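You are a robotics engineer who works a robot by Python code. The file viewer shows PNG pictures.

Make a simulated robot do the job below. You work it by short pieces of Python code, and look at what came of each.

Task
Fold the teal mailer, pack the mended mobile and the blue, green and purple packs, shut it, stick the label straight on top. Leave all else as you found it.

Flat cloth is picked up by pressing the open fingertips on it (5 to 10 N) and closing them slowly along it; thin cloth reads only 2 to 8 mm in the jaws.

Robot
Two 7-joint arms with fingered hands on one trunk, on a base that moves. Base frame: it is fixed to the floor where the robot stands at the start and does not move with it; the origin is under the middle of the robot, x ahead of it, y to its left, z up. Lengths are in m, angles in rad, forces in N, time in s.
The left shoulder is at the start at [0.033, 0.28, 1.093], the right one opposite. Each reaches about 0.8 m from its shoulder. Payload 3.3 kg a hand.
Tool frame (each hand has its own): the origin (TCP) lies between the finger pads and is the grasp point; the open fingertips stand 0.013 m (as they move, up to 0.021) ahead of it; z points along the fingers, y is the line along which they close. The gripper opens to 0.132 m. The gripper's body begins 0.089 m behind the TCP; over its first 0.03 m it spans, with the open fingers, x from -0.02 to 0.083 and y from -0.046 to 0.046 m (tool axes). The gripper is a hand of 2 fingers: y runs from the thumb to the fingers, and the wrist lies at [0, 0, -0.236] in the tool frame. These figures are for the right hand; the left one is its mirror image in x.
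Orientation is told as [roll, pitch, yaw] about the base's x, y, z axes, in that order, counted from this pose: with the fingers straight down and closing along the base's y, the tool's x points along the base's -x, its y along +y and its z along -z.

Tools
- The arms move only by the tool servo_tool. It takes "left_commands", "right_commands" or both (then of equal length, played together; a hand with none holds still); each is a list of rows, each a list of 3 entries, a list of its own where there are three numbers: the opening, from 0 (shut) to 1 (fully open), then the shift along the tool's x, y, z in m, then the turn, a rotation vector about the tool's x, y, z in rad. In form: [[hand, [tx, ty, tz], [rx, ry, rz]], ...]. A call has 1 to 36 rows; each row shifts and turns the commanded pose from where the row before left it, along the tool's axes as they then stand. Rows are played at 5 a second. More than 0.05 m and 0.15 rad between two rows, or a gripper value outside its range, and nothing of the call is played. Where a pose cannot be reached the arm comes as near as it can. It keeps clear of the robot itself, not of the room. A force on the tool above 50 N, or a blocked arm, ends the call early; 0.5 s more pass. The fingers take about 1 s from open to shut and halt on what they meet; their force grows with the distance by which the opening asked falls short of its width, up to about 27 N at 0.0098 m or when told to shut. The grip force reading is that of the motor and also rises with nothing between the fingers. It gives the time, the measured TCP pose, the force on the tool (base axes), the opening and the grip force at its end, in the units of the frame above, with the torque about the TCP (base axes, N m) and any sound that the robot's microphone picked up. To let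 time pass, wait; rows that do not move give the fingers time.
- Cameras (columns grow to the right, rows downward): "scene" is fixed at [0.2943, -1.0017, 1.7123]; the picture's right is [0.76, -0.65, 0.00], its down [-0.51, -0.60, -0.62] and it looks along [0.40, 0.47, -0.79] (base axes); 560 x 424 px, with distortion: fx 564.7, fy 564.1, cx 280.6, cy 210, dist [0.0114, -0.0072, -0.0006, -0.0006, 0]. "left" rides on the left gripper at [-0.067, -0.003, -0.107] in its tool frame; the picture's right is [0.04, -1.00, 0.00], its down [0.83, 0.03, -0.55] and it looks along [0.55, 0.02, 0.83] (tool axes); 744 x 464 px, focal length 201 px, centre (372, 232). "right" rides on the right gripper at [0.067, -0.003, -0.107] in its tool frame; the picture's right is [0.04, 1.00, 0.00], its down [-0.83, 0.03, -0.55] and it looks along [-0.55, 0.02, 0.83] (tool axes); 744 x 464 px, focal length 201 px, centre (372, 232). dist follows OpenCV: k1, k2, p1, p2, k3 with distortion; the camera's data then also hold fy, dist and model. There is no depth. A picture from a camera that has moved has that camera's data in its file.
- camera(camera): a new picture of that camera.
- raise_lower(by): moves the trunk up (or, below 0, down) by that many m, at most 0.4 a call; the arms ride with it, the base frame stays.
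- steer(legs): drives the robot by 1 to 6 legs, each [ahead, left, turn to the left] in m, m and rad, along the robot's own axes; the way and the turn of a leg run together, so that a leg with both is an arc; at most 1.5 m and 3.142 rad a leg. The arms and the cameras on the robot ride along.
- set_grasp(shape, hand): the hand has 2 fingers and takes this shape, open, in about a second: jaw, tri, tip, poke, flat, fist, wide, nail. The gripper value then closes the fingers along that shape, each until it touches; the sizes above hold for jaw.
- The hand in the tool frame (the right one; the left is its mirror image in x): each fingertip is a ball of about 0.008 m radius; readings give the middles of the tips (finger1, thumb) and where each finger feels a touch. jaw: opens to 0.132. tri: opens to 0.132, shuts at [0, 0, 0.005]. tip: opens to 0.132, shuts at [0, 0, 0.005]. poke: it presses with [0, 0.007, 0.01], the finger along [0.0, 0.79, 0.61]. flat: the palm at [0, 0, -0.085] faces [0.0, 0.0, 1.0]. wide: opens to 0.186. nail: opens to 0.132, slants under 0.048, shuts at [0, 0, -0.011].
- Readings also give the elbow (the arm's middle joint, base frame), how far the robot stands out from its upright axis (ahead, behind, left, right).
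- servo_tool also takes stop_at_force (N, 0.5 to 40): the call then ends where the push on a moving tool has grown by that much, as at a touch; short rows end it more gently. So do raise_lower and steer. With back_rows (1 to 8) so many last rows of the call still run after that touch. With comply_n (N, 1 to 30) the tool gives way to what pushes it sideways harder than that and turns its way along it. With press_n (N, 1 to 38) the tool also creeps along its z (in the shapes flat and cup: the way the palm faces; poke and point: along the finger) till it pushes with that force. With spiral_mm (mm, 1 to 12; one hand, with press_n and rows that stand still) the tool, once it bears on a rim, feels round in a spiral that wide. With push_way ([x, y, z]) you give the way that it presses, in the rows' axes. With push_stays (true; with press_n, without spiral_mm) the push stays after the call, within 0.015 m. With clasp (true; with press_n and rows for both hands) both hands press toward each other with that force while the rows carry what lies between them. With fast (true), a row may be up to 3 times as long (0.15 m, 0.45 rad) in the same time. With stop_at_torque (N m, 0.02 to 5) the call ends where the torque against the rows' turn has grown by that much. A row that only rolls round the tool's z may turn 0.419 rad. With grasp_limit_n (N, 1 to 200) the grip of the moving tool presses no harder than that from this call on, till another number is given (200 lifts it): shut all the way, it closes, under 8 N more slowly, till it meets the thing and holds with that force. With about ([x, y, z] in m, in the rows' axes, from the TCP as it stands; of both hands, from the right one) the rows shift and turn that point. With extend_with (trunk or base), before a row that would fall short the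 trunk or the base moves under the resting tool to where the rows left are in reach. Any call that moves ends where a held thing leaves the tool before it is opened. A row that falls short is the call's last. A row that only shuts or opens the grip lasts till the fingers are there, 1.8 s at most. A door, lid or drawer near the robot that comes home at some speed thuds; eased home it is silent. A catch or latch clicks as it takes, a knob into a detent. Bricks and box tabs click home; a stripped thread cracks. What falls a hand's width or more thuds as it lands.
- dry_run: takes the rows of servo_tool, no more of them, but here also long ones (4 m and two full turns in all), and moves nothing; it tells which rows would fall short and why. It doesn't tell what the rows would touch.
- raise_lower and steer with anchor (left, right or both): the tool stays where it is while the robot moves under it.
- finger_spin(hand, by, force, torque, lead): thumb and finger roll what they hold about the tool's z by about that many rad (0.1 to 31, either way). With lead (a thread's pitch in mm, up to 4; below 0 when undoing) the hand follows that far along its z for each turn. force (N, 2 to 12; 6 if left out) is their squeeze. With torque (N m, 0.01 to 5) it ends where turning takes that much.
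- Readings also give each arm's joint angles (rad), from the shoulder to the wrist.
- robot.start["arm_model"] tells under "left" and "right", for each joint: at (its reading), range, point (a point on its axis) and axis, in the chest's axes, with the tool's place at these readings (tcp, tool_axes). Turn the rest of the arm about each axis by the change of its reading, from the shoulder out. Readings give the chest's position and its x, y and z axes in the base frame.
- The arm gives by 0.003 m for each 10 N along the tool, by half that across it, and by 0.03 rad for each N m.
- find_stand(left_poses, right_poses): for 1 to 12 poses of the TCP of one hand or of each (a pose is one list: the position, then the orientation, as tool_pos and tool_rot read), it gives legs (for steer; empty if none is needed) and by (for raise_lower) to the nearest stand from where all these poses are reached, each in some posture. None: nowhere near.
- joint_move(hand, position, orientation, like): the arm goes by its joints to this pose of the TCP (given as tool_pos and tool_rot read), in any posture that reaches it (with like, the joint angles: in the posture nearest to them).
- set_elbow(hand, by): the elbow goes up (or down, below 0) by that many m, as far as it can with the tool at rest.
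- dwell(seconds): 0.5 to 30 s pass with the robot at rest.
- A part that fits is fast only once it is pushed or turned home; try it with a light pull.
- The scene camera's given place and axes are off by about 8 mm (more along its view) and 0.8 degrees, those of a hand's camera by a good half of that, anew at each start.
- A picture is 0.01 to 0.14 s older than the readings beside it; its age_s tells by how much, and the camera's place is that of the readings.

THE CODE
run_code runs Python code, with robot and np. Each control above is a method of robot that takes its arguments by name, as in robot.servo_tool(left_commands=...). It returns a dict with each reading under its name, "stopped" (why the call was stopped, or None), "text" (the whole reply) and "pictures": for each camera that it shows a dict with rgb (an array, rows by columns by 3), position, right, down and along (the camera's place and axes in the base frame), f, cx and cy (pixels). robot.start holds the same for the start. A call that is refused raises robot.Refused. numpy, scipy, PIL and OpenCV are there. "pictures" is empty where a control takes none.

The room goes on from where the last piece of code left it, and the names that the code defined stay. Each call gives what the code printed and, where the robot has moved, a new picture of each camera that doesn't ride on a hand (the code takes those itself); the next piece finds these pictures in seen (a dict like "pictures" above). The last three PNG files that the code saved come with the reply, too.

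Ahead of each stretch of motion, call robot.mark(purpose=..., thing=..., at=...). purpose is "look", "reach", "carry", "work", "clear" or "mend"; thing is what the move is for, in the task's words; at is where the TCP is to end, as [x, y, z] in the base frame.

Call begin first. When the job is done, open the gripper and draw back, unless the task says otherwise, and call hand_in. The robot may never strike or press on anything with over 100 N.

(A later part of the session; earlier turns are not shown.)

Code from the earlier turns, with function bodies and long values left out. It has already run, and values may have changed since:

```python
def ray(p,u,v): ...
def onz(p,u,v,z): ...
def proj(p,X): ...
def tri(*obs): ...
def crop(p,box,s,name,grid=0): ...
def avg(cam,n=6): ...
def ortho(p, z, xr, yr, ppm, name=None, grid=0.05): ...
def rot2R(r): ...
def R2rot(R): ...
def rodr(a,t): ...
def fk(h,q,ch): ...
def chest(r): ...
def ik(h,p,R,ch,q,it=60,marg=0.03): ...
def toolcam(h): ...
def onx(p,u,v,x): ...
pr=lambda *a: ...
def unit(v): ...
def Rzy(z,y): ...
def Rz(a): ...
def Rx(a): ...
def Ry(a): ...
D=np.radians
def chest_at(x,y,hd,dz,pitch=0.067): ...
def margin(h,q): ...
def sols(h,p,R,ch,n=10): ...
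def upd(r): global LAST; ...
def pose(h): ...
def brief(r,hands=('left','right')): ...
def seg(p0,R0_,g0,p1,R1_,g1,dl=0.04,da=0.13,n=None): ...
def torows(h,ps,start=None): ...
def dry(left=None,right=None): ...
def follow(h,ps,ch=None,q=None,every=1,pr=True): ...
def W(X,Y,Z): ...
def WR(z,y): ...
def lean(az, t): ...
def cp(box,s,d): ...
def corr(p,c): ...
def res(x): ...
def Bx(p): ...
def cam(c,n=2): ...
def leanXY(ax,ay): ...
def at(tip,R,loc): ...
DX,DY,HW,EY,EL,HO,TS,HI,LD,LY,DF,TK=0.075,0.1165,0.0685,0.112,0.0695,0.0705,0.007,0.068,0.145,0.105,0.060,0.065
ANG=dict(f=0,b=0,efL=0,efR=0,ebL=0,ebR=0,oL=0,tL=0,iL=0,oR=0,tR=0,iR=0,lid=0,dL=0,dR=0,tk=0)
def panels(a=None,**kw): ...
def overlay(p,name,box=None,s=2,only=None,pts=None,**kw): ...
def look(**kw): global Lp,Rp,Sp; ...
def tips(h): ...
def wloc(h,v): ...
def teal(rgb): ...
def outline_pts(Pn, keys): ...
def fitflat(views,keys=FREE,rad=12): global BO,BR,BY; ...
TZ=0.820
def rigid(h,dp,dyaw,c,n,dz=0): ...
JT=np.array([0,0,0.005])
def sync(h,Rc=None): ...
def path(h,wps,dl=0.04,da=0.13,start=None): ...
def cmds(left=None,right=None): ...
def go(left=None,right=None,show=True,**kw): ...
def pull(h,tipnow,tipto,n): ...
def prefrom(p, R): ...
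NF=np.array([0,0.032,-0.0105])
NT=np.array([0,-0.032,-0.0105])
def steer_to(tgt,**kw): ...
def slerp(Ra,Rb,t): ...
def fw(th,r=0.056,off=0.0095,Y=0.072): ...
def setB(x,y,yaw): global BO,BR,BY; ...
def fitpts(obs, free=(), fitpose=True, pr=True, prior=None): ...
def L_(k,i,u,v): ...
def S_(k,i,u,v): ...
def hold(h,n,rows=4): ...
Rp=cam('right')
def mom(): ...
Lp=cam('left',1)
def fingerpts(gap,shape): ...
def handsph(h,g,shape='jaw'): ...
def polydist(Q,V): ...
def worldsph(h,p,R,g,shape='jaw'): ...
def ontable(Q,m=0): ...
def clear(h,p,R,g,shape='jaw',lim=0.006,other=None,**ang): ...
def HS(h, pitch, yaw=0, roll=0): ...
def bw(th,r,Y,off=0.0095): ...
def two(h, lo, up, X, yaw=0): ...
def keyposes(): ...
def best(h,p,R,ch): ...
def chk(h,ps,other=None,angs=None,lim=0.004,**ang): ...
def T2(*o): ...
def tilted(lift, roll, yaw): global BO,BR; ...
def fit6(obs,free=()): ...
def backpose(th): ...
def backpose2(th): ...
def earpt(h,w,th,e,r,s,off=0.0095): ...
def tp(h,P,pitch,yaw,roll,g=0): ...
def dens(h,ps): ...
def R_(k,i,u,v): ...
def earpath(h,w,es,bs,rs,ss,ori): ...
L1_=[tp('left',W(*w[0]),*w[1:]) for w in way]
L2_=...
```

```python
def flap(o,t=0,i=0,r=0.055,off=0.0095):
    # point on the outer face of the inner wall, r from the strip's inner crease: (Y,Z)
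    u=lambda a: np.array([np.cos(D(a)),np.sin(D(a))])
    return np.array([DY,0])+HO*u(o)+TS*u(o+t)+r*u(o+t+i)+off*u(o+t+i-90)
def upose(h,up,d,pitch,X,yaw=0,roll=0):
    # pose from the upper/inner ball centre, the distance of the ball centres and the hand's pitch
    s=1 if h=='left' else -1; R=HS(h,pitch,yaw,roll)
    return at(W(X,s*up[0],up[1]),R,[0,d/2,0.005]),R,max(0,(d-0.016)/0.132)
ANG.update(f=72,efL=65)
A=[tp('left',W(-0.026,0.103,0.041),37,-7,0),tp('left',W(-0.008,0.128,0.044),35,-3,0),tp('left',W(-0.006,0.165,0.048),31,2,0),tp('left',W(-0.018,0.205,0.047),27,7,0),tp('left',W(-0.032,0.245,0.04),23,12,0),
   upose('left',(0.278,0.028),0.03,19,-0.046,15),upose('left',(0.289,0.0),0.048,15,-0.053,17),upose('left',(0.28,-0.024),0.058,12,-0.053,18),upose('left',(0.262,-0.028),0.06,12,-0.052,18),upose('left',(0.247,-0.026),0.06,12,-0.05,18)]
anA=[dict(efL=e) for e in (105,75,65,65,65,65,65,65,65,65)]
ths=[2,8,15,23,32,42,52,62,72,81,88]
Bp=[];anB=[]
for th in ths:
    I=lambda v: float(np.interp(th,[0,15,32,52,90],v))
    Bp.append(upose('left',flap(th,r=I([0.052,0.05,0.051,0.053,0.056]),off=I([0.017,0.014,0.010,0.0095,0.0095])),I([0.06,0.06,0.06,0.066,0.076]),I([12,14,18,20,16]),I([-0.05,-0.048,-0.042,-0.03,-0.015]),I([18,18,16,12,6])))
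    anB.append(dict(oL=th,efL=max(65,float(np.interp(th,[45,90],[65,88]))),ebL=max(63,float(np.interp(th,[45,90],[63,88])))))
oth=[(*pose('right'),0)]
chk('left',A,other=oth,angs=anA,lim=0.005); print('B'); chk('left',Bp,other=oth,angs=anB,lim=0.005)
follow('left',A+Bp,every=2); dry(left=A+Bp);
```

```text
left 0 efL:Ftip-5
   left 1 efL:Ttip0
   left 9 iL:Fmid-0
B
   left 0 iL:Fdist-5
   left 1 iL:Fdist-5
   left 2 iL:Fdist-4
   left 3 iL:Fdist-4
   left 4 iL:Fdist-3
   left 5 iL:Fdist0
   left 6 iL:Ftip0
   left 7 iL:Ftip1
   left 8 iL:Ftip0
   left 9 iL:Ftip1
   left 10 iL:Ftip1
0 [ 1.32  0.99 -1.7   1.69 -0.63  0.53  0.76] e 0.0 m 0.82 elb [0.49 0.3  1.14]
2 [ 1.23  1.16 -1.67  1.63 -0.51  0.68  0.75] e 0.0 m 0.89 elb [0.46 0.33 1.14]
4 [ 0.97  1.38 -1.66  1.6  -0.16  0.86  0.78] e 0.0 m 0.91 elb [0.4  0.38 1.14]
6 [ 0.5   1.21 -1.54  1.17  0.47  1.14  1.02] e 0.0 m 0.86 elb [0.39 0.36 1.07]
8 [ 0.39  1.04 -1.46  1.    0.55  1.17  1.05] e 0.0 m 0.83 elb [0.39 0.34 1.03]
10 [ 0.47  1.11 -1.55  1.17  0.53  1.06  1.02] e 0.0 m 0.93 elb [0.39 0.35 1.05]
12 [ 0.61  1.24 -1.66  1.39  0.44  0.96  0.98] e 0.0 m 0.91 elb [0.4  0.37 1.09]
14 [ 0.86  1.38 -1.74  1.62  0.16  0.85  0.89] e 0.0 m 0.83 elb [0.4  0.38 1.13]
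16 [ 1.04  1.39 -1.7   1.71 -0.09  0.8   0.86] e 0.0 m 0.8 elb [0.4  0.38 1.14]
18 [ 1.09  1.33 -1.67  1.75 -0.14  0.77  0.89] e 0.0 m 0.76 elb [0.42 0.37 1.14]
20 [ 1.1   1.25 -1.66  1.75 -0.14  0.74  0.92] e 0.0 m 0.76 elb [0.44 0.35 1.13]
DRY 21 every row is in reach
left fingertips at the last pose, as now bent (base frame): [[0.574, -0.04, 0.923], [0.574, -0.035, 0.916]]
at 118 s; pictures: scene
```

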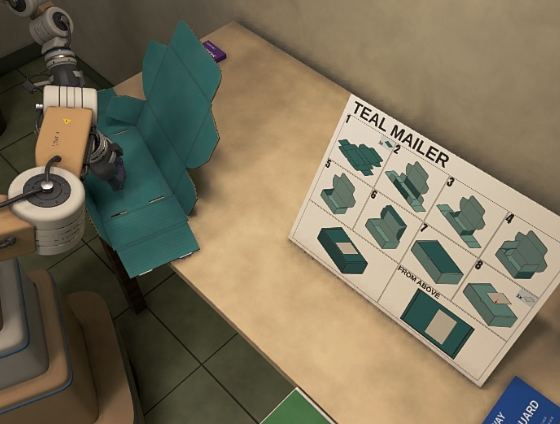

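```python
robot.mark(purpose='reach',thing='teal mailer left side flap',at=A[-1][0].round(3).tolist())
r=go(left=dens('left',A))
look()
```

```text
t 120.9 stopped: None
  left [0.5614, 0.0843, 0.7686] [1.357, -0.002, -3.041] F [0.3, -0.2, -0.3] gap 0.0434 g 0.0 q [ 0.39  1.07 -1.42  1.11  0.41  1.11  0.93]
  > left joints allow a turn about the tool's z of: [4.887, -3.491]
  err left [-0.0006  0.0001  0.0008] 0.006 tips [array([-0.0505,  0.2471, -0.0252]), array([-0.0539,  0.2592, -0.0838])]
at 121 s; pictures: scene, l.png, r.png, s.png
```

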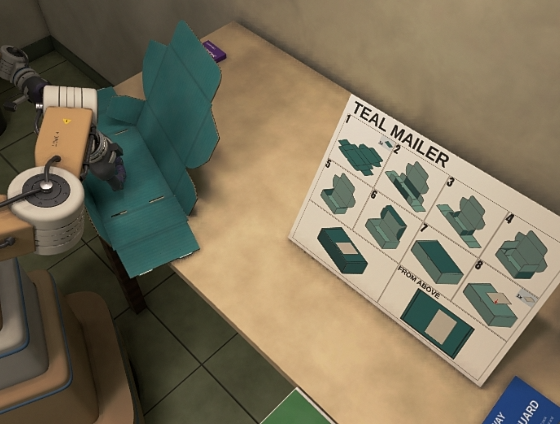

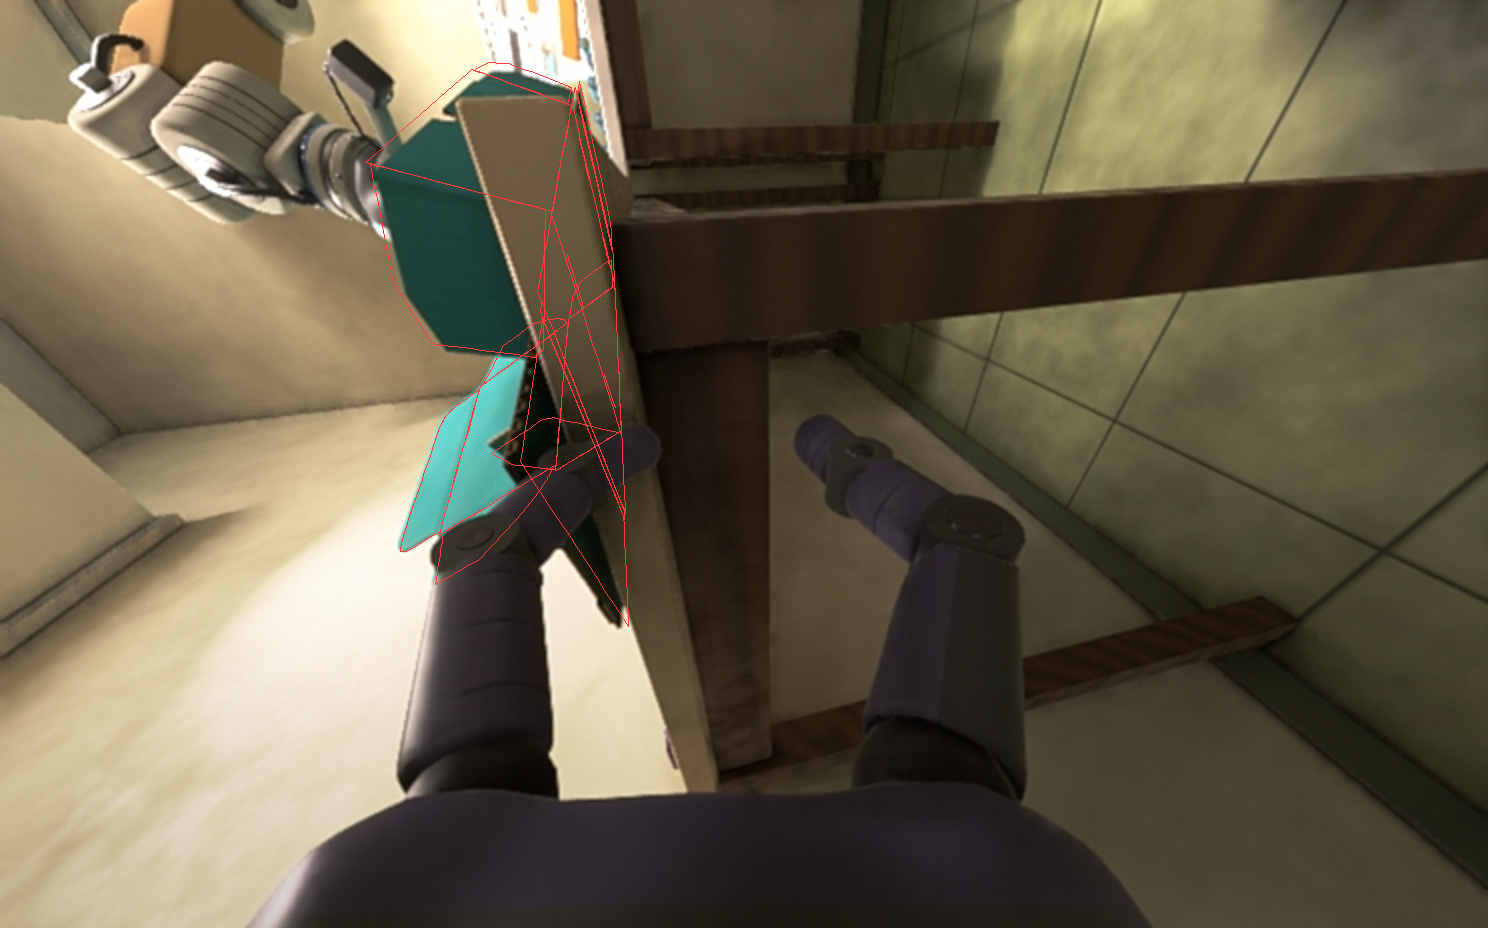

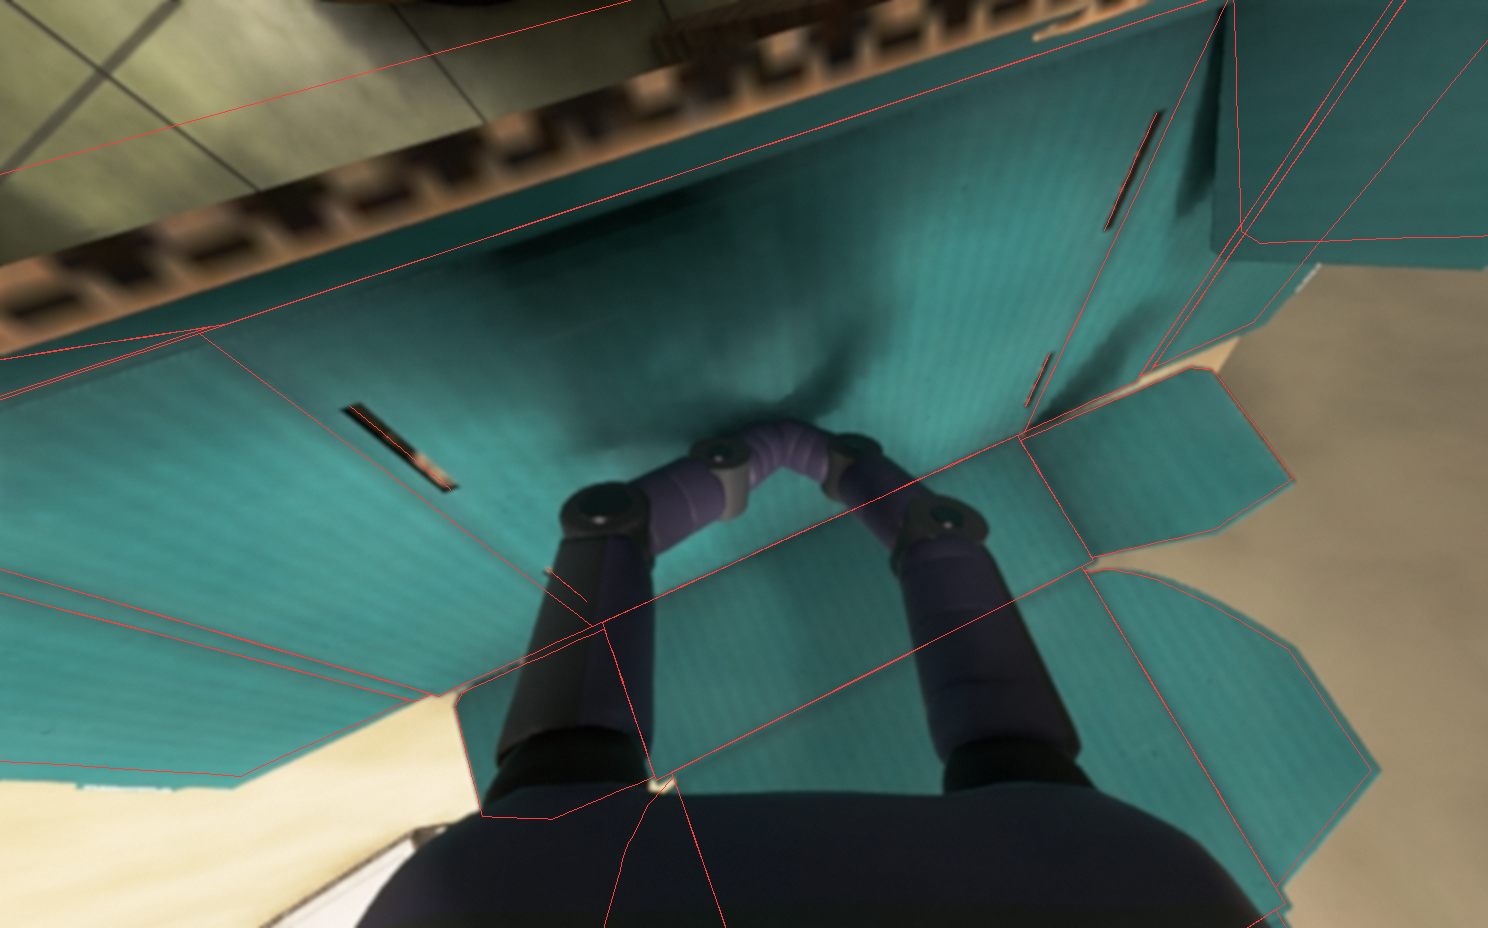

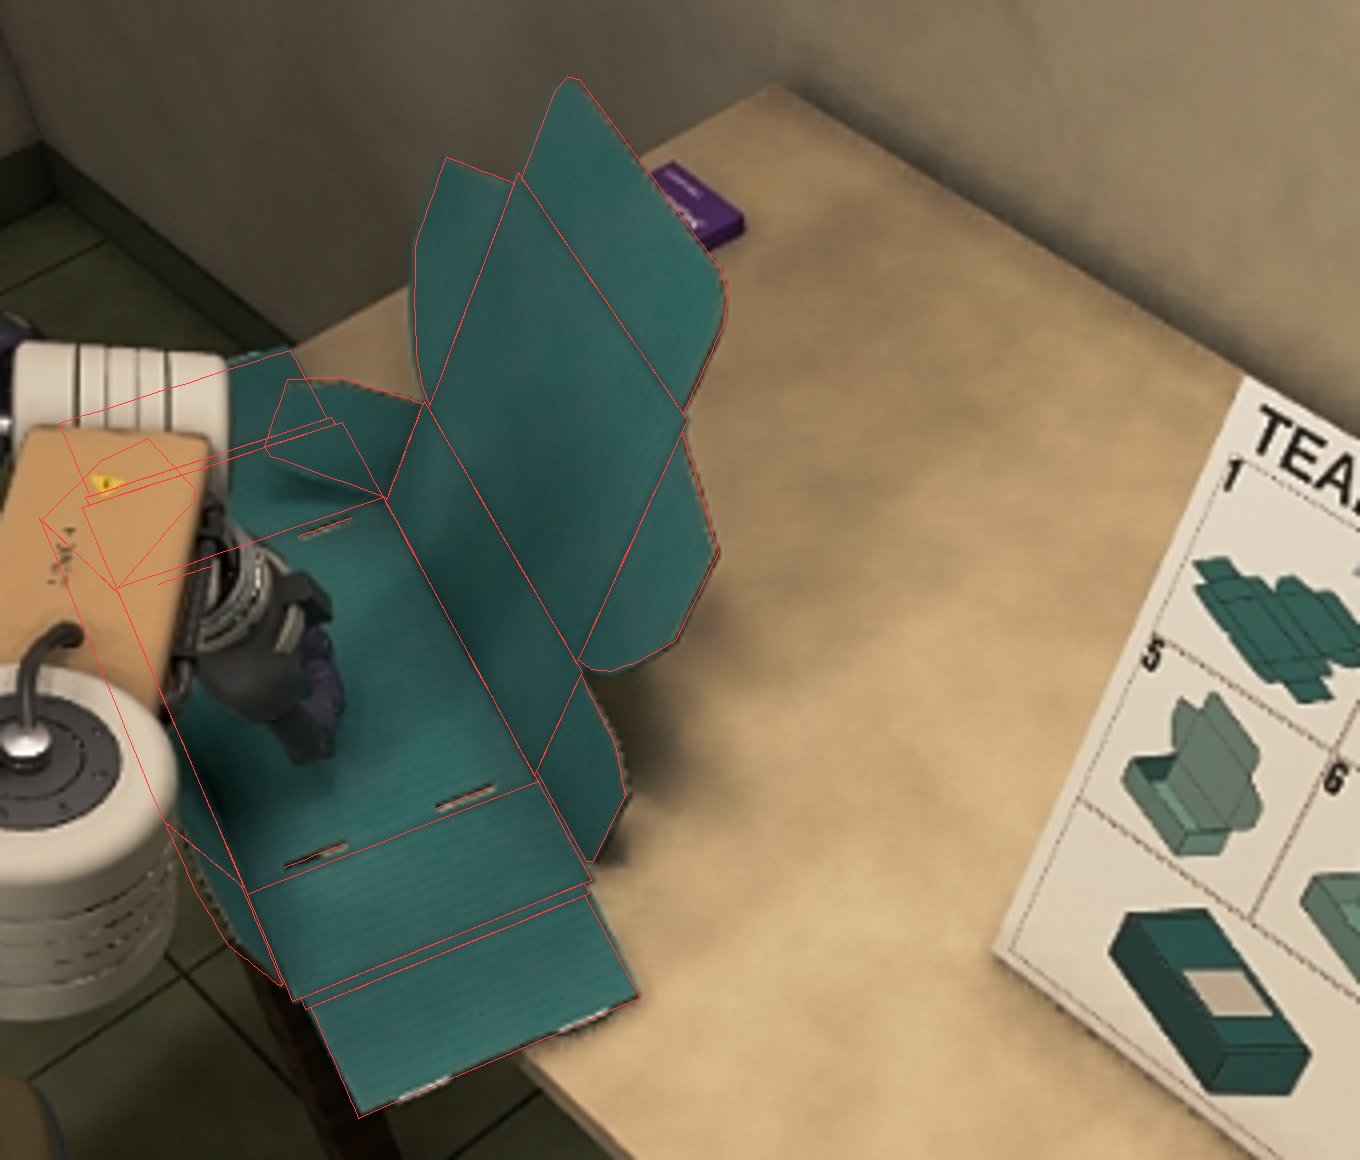

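```python
ANG.update(f=76,efL=70)
robot.mark(purpose='work',thing='teal mailer left side wall',at=Bp[-1][0].round(3).tolist())
r=go(left=dens('left',Bp))
look(oL=88,efL=88,ebL=88)
```

```text
t 124.3 stopped: None
  left [0.574, -0.0341, 0.92] [1.29, -0.003, 3.046] F [0.1, 0.4, 0.7] gap 0.0602 g 0.0 q [ 1.    1.25 -1.51  1.76 -0.21  0.72  0.89]
  > left_touch: [[-0.0048, 0.0394, 0.0139], -]
  > left joints allow a turn about the tool's z of: [4.014, -2.094]
  err left [ 0.0002 -0.0016 -0.0002] 0.006 tips [array([-0.0153,  0.1284,  0.1339]), array([-0.0176,  0.1504,  0.0599])]
at 124 s; pictures: scene, l.png, r.png, s.png
```

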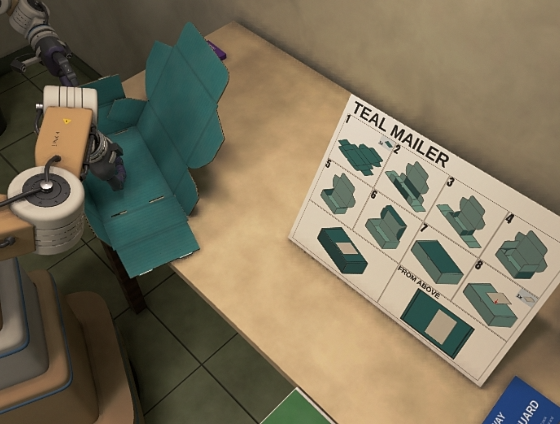

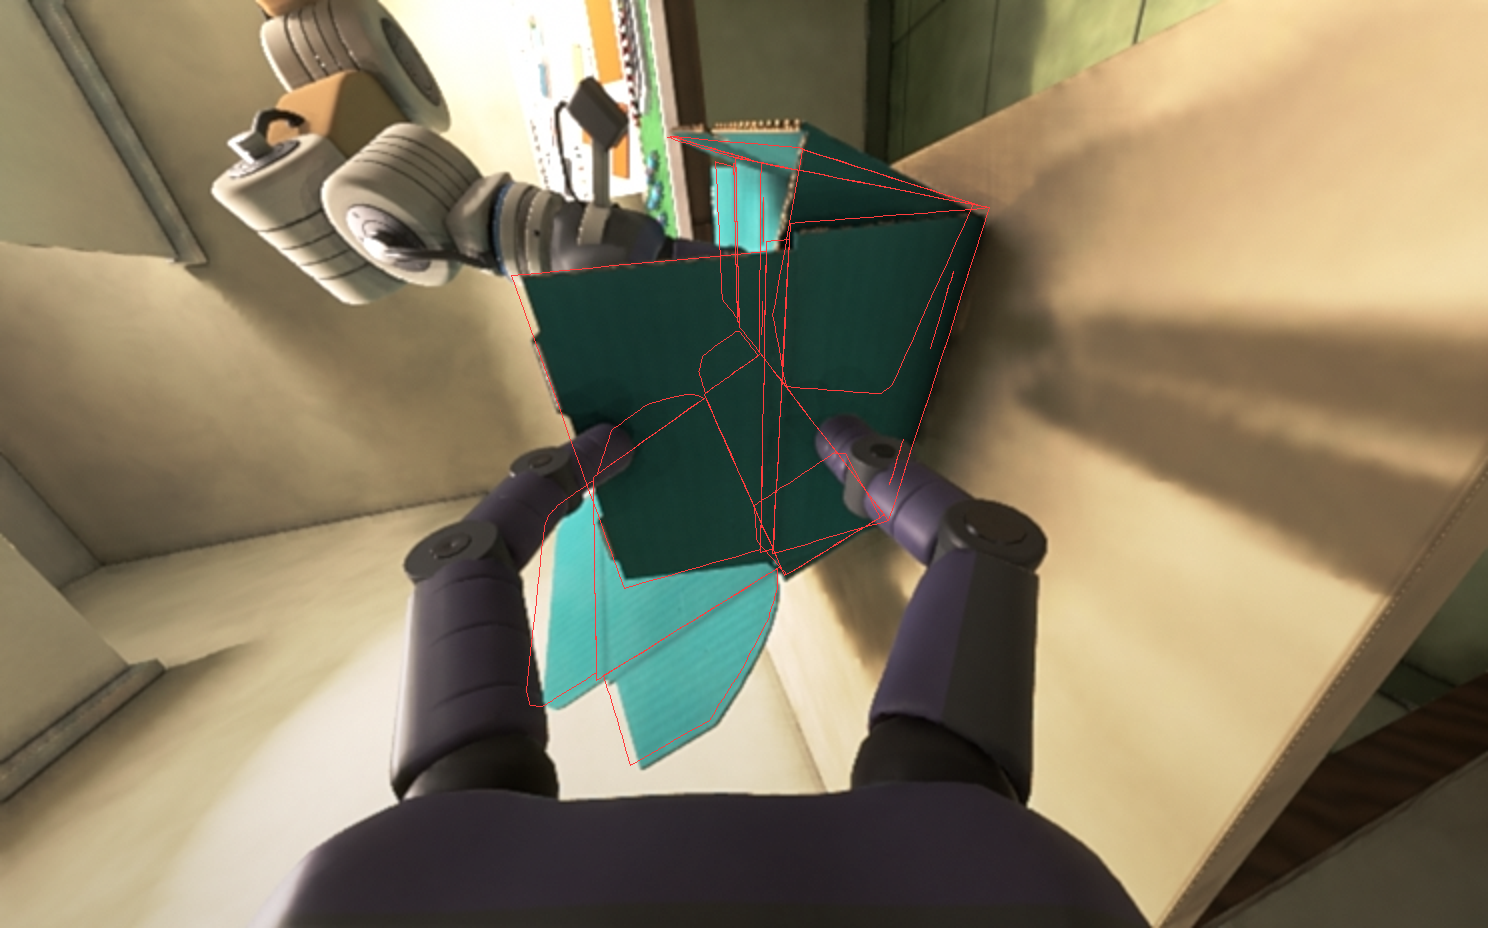

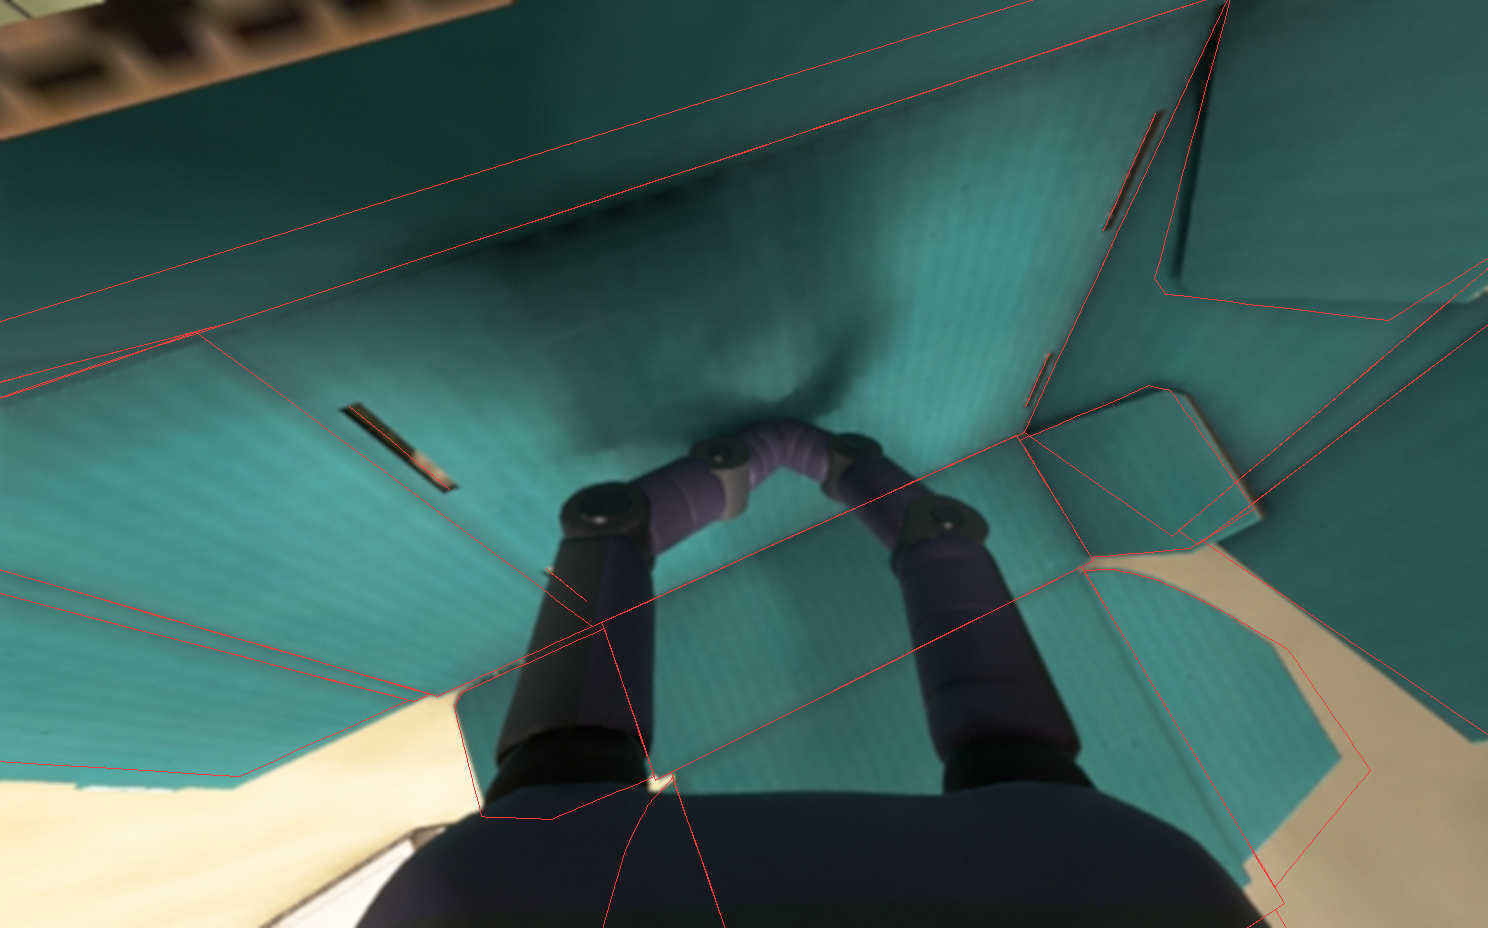

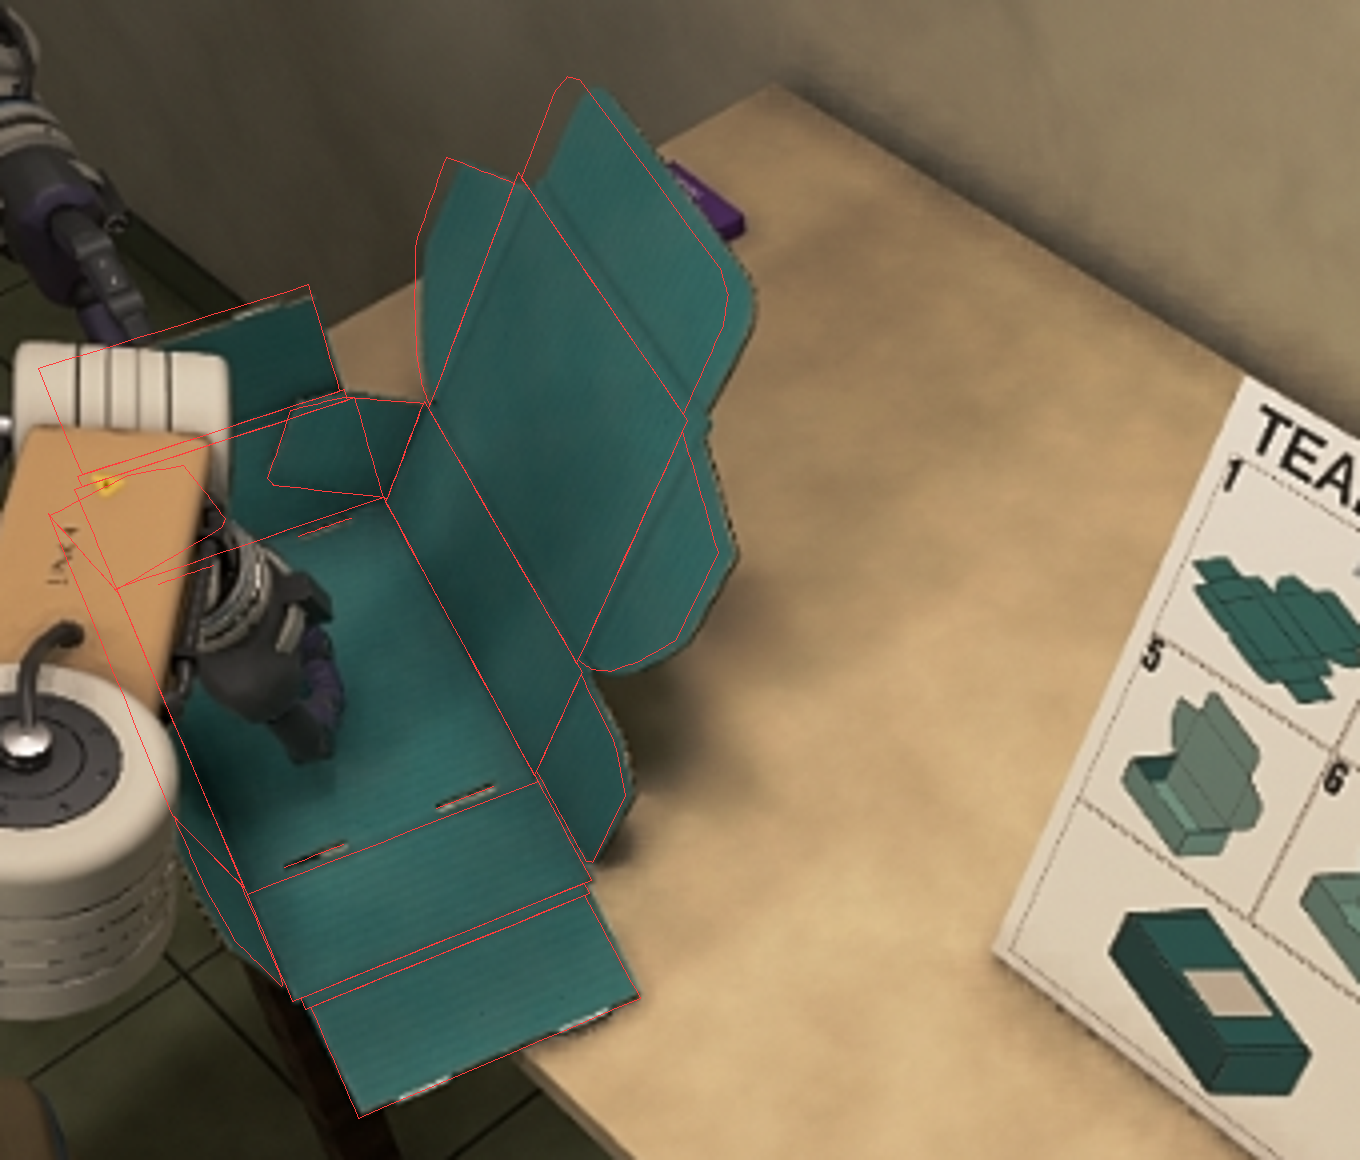

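```python
ANG.update(oL=86,efL=85,ebL=85,b=56,f=72,tL=3)
fitpts([L_('oL',3,793,234),L_('iL',3,523,277),L_('iL',2,625,578),L_('oL',0,985,217),L_('f',2,805,125),R_('efL',1,1183,283),R_('ebL',3,1263,518),R_('ebL',2,1188,395),R_('sR-1',0,452,488),R_('sR-1',1,352,405),R_('sL1',0,1051,354),R_('sL1',1,1029,405),R_('sL-1',0,1108,230),R_('sL-1',1,1161,112),
  S_('iR',2,638,999),S_('iR',3,357,1117),S_('iL',2,312,296),S_('dL',5,460,163),S_('dR',5,738,553),R_('iL',2,1472,742)],free=('f','b','efL','ebL','oL','tL'))
overlay(Lp,'l.png'); overlay(Rp,'r.png',box=(480,0,744,400),s=3)
```

```text
pose [ 0.5609 -0.178  -0.2141] {'f': 71.3, 'b': 56.7, 'efL': 86.0, 'ebL': 83.4, 'oL': 83.7, 'tL': 12.7} res [ 3.6 -1.7 -2.4 -1.8  0.3  0.9  3.3 -3.1  0.9 -0.1 -0.5 -3.  -0.2 -1.8 -0.1  0.5  0.5 -0.3  0.9 -0.4 -0.4 -0.  -1.4  1.2 -1.4  0.7 -1.8  1.6  0.1 -0.2 -0.2
 -0.   0.4 -1.1  1.6 -0.8 -0.2  0.4 -0.2  0.8]
at 124 s; pictures: l.png, r.png
```

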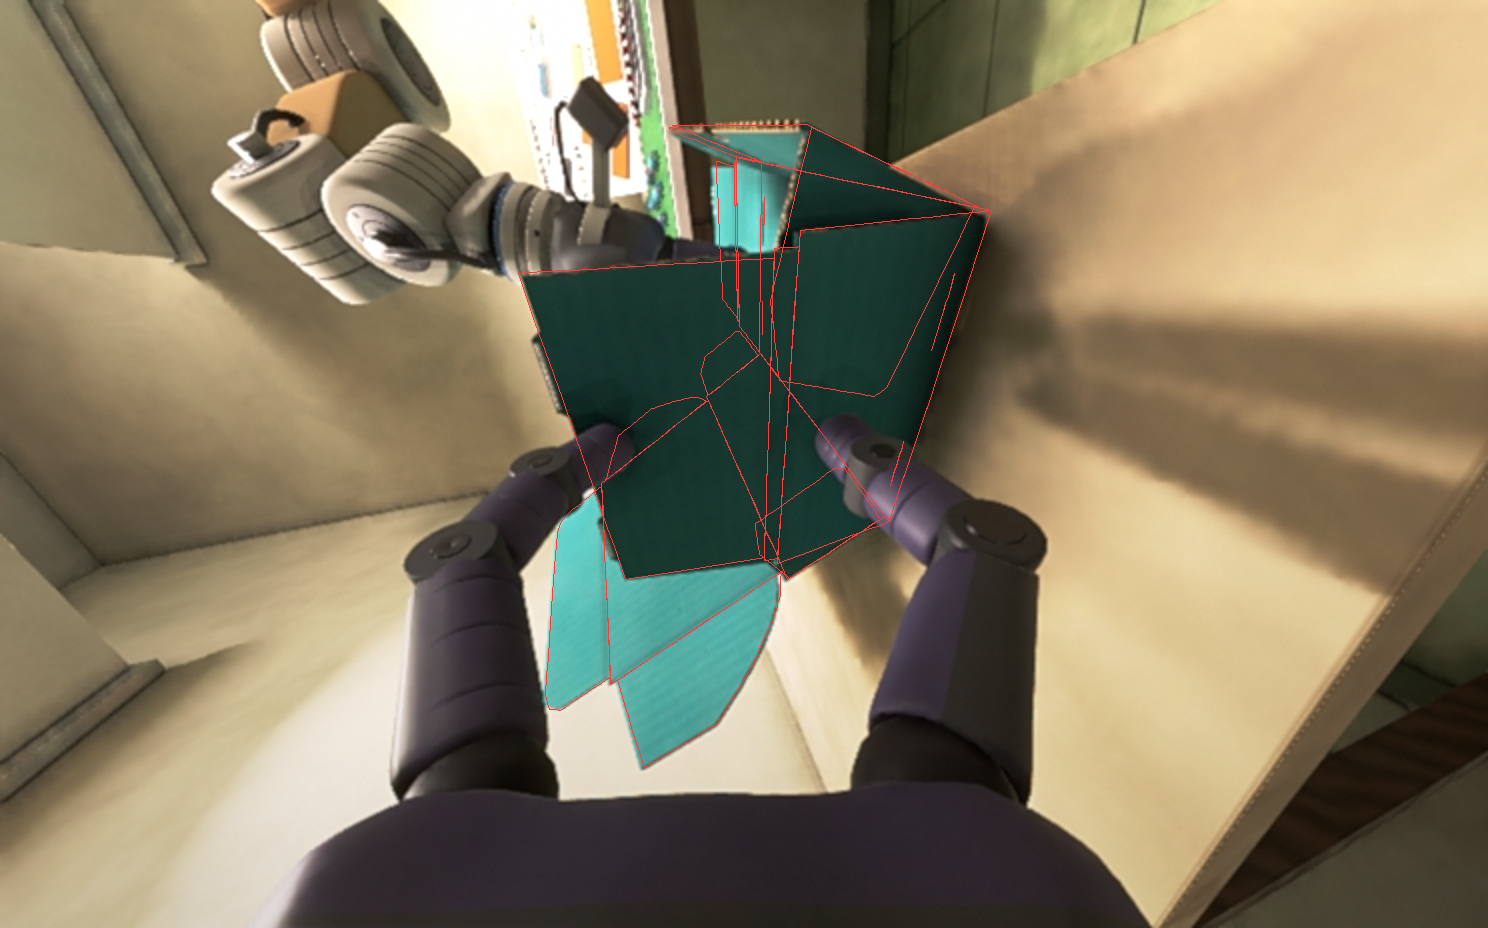

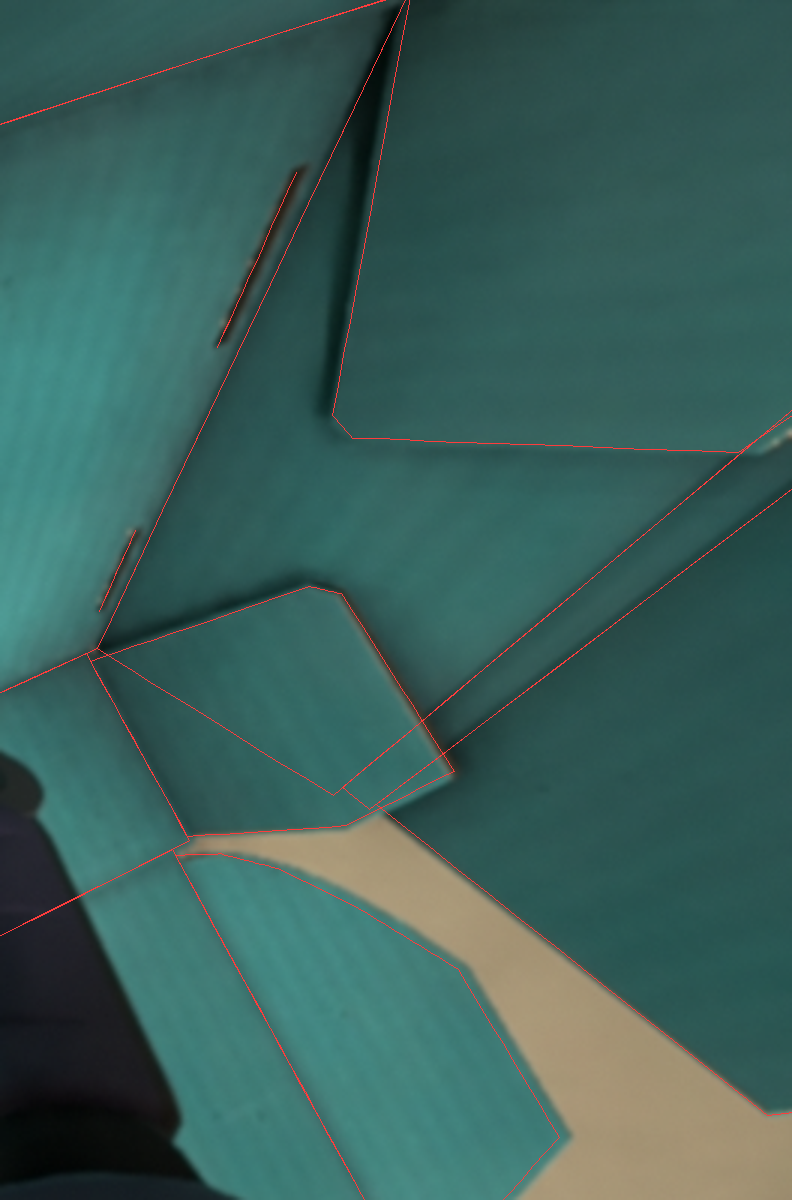

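```python
def rollpose(h,phi,r,d,X,yaw,o=88,Yt=0.1275,off=0.0095):
    up=flap(o,phi/2,phi/2,r,off); dy=Yt-up[0]; pitch=np.degrees(np.arcsin(np.clip(dy/d,-1,1)))
    return upose(h,up,d,pitch,X,yaw)
C=[];anC=[]
for k,(phi,r_,Yt) in enumerate([(16,0.055,0.143),(26,0.054,0.135),(36,0.052,0.13),(46,0.051,0.128),(56,0.05,0.1275),(66,0.049,0.1275),(76,0.048,0.1275),(86,0.047,0.1275),(96,0.046,0.1275)]):
    I=lambda v: float(np.interp(phi,[10,50,100],v))
    C.append(rollpose('left',phi,r_,0.076,I([-0.015,-0.007,0.0]),I([6,3,0]),o=I([85,88,88]),Yt=Yt))
    anC.append(dict(oL=I([85,88,88]),tL=phi/2,iL=phi/2,b=I([57,65,80]),f=I([71,74,82]),efL=88,ebL=88))
for p,R,g in C: print(Bx(p+R@[0,0.038,0.005]).round(3),Bx(p+R@[0,-0.038,0.005]).round(3),round(g,3))
oth=[(*pose('right'),0)]
chk('left',C,other=oth,angs=anC,lim=0.004); print('R'); chk('right',oth*len(C),angs=anC,lim=0.012)
follow('left',C,every=2); dry(left=C);
```

```text
[-0.014  0.12   0.133] [-0.016  0.143  0.061] 0.455
[-0.012  0.108  0.131] [-0.014  0.135  0.06 ] 0.455
[-0.01   0.098  0.126] [-0.012  0.13   0.057] 0.455
[-0.008  0.088  0.12 ] [-0.01   0.128  0.056] 0.455
[-0.006  0.081  0.114] [-0.008  0.127  0.054] 0.455
[-0.005  0.075  0.106] [-0.007  0.127  0.051] 0.455
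[-0.003  0.071  0.098] [-0.005  0.127  0.047] 0.455
[-0.002  0.069  0.09 ] [-0.003  0.127  0.042] 0.455
[-0.001  0.067  0.082] [-0.001  0.127  0.035] 0.455
   left 0 iL:Ftip1
   left 1 iL:Ftip1
   left 2 oL:Ttip1 iL:Ftip0
   left 3 oL:Ttip0 iL:Ftip1
   left 4 oL:Ttip0 iL:Ftip0
   left 5 oL:Ttip0 iL:Ftip1
   left 6 oL:Ttip0 iL:Ftip0
   left 7 oL:Ttip1 iL:Ftip0
   left 8 oL:Ttip1 iL:Ftip1
R
   right 0 base:Ttip-4 table:Ttip-1
   right 1 base:Ttip-4 table:Ttip-1
   right 2 base:Ttip-4 table:Ttip-1
   right 3 base:Ttip-4 table:Ttip-1
   right 4 base:Ttip-4 table:Ttip-1
   right 5 base:Ttip-4 table:Ttip-1
   right 6 base:Ttip-4 f:cam12 table:Ttip-1
   right 7 base:Ttip-4 f:cam12 table:Ttip-1
   right 8 base:Ttip-4 f:cam12 table:Ttip-1
0 [ 1.04  1.21 -1.52  1.74 -0.26  0.71  0.88] e 0.0 m 0.77 elb [0.44 0.35 1.12]
2 [ 1.15  1.16 -1.53  1.78 -0.42  0.58  0.89] e 0.0 m 0.73 elb [0.45 0.34 1.13]
4 [ 1.31  1.08 -1.55  1.84 -0.67  0.39  0.96] e 0.0 m 0.68 elb [0.48 0.32 1.15]
6 [ 1.42  0.97 -1.57  1.84 -0.84  0.28  1.02] e 0.0 m 0.63 elb [0.5  0.29 1.16]
8 [ 1.44  0.9  -1.6   1.8  -0.9   0.24  1.01] e 0.0002 m 0.57 elb [0.51 0.27 1.16]
DRY 9 every row is in reach
left fingertips at the last pose, as now bent (base frame): [[0.575, -0.113, 0.904], [0.588, -0.054, 0.857]]
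at 124 s; pictures: scene
```

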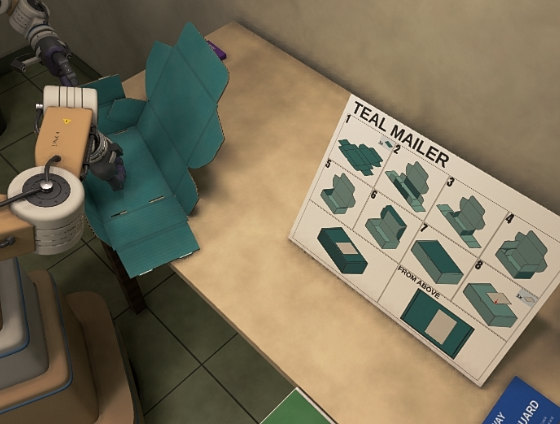

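```python
robot.mark(purpose='work',thing='teal mailer left inner wall',at=C[-1][0].round(3).tolist())
r=go(left=dens('left',C))
look(**anC[-1])
```

```text
t 126.6 stopped: None
  left [0.5817, -0.0808, 0.8884] [0.672, 0.003, 2.924] F [-1.6, 3.5, 10.8] gap 0.0634 g 0.0 q [ 1.46  0.92 -1.62  1.81 -0.88  0.26  1.01]
  > left_touch: [[0.0007, 0.0442, 0.0139], -]
  > left joints allow a turn about the tool's z of: [4.189, -2.094]
  err left [ 0.0002 -0.0011  0.004 ] 0.016 tips [array([-0.0002,  0.0628,  0.0884]), array([0.0001, 0.1264, 0.0388])]
at 127 s; pictures: scene, l.png, r.png, s.png
```

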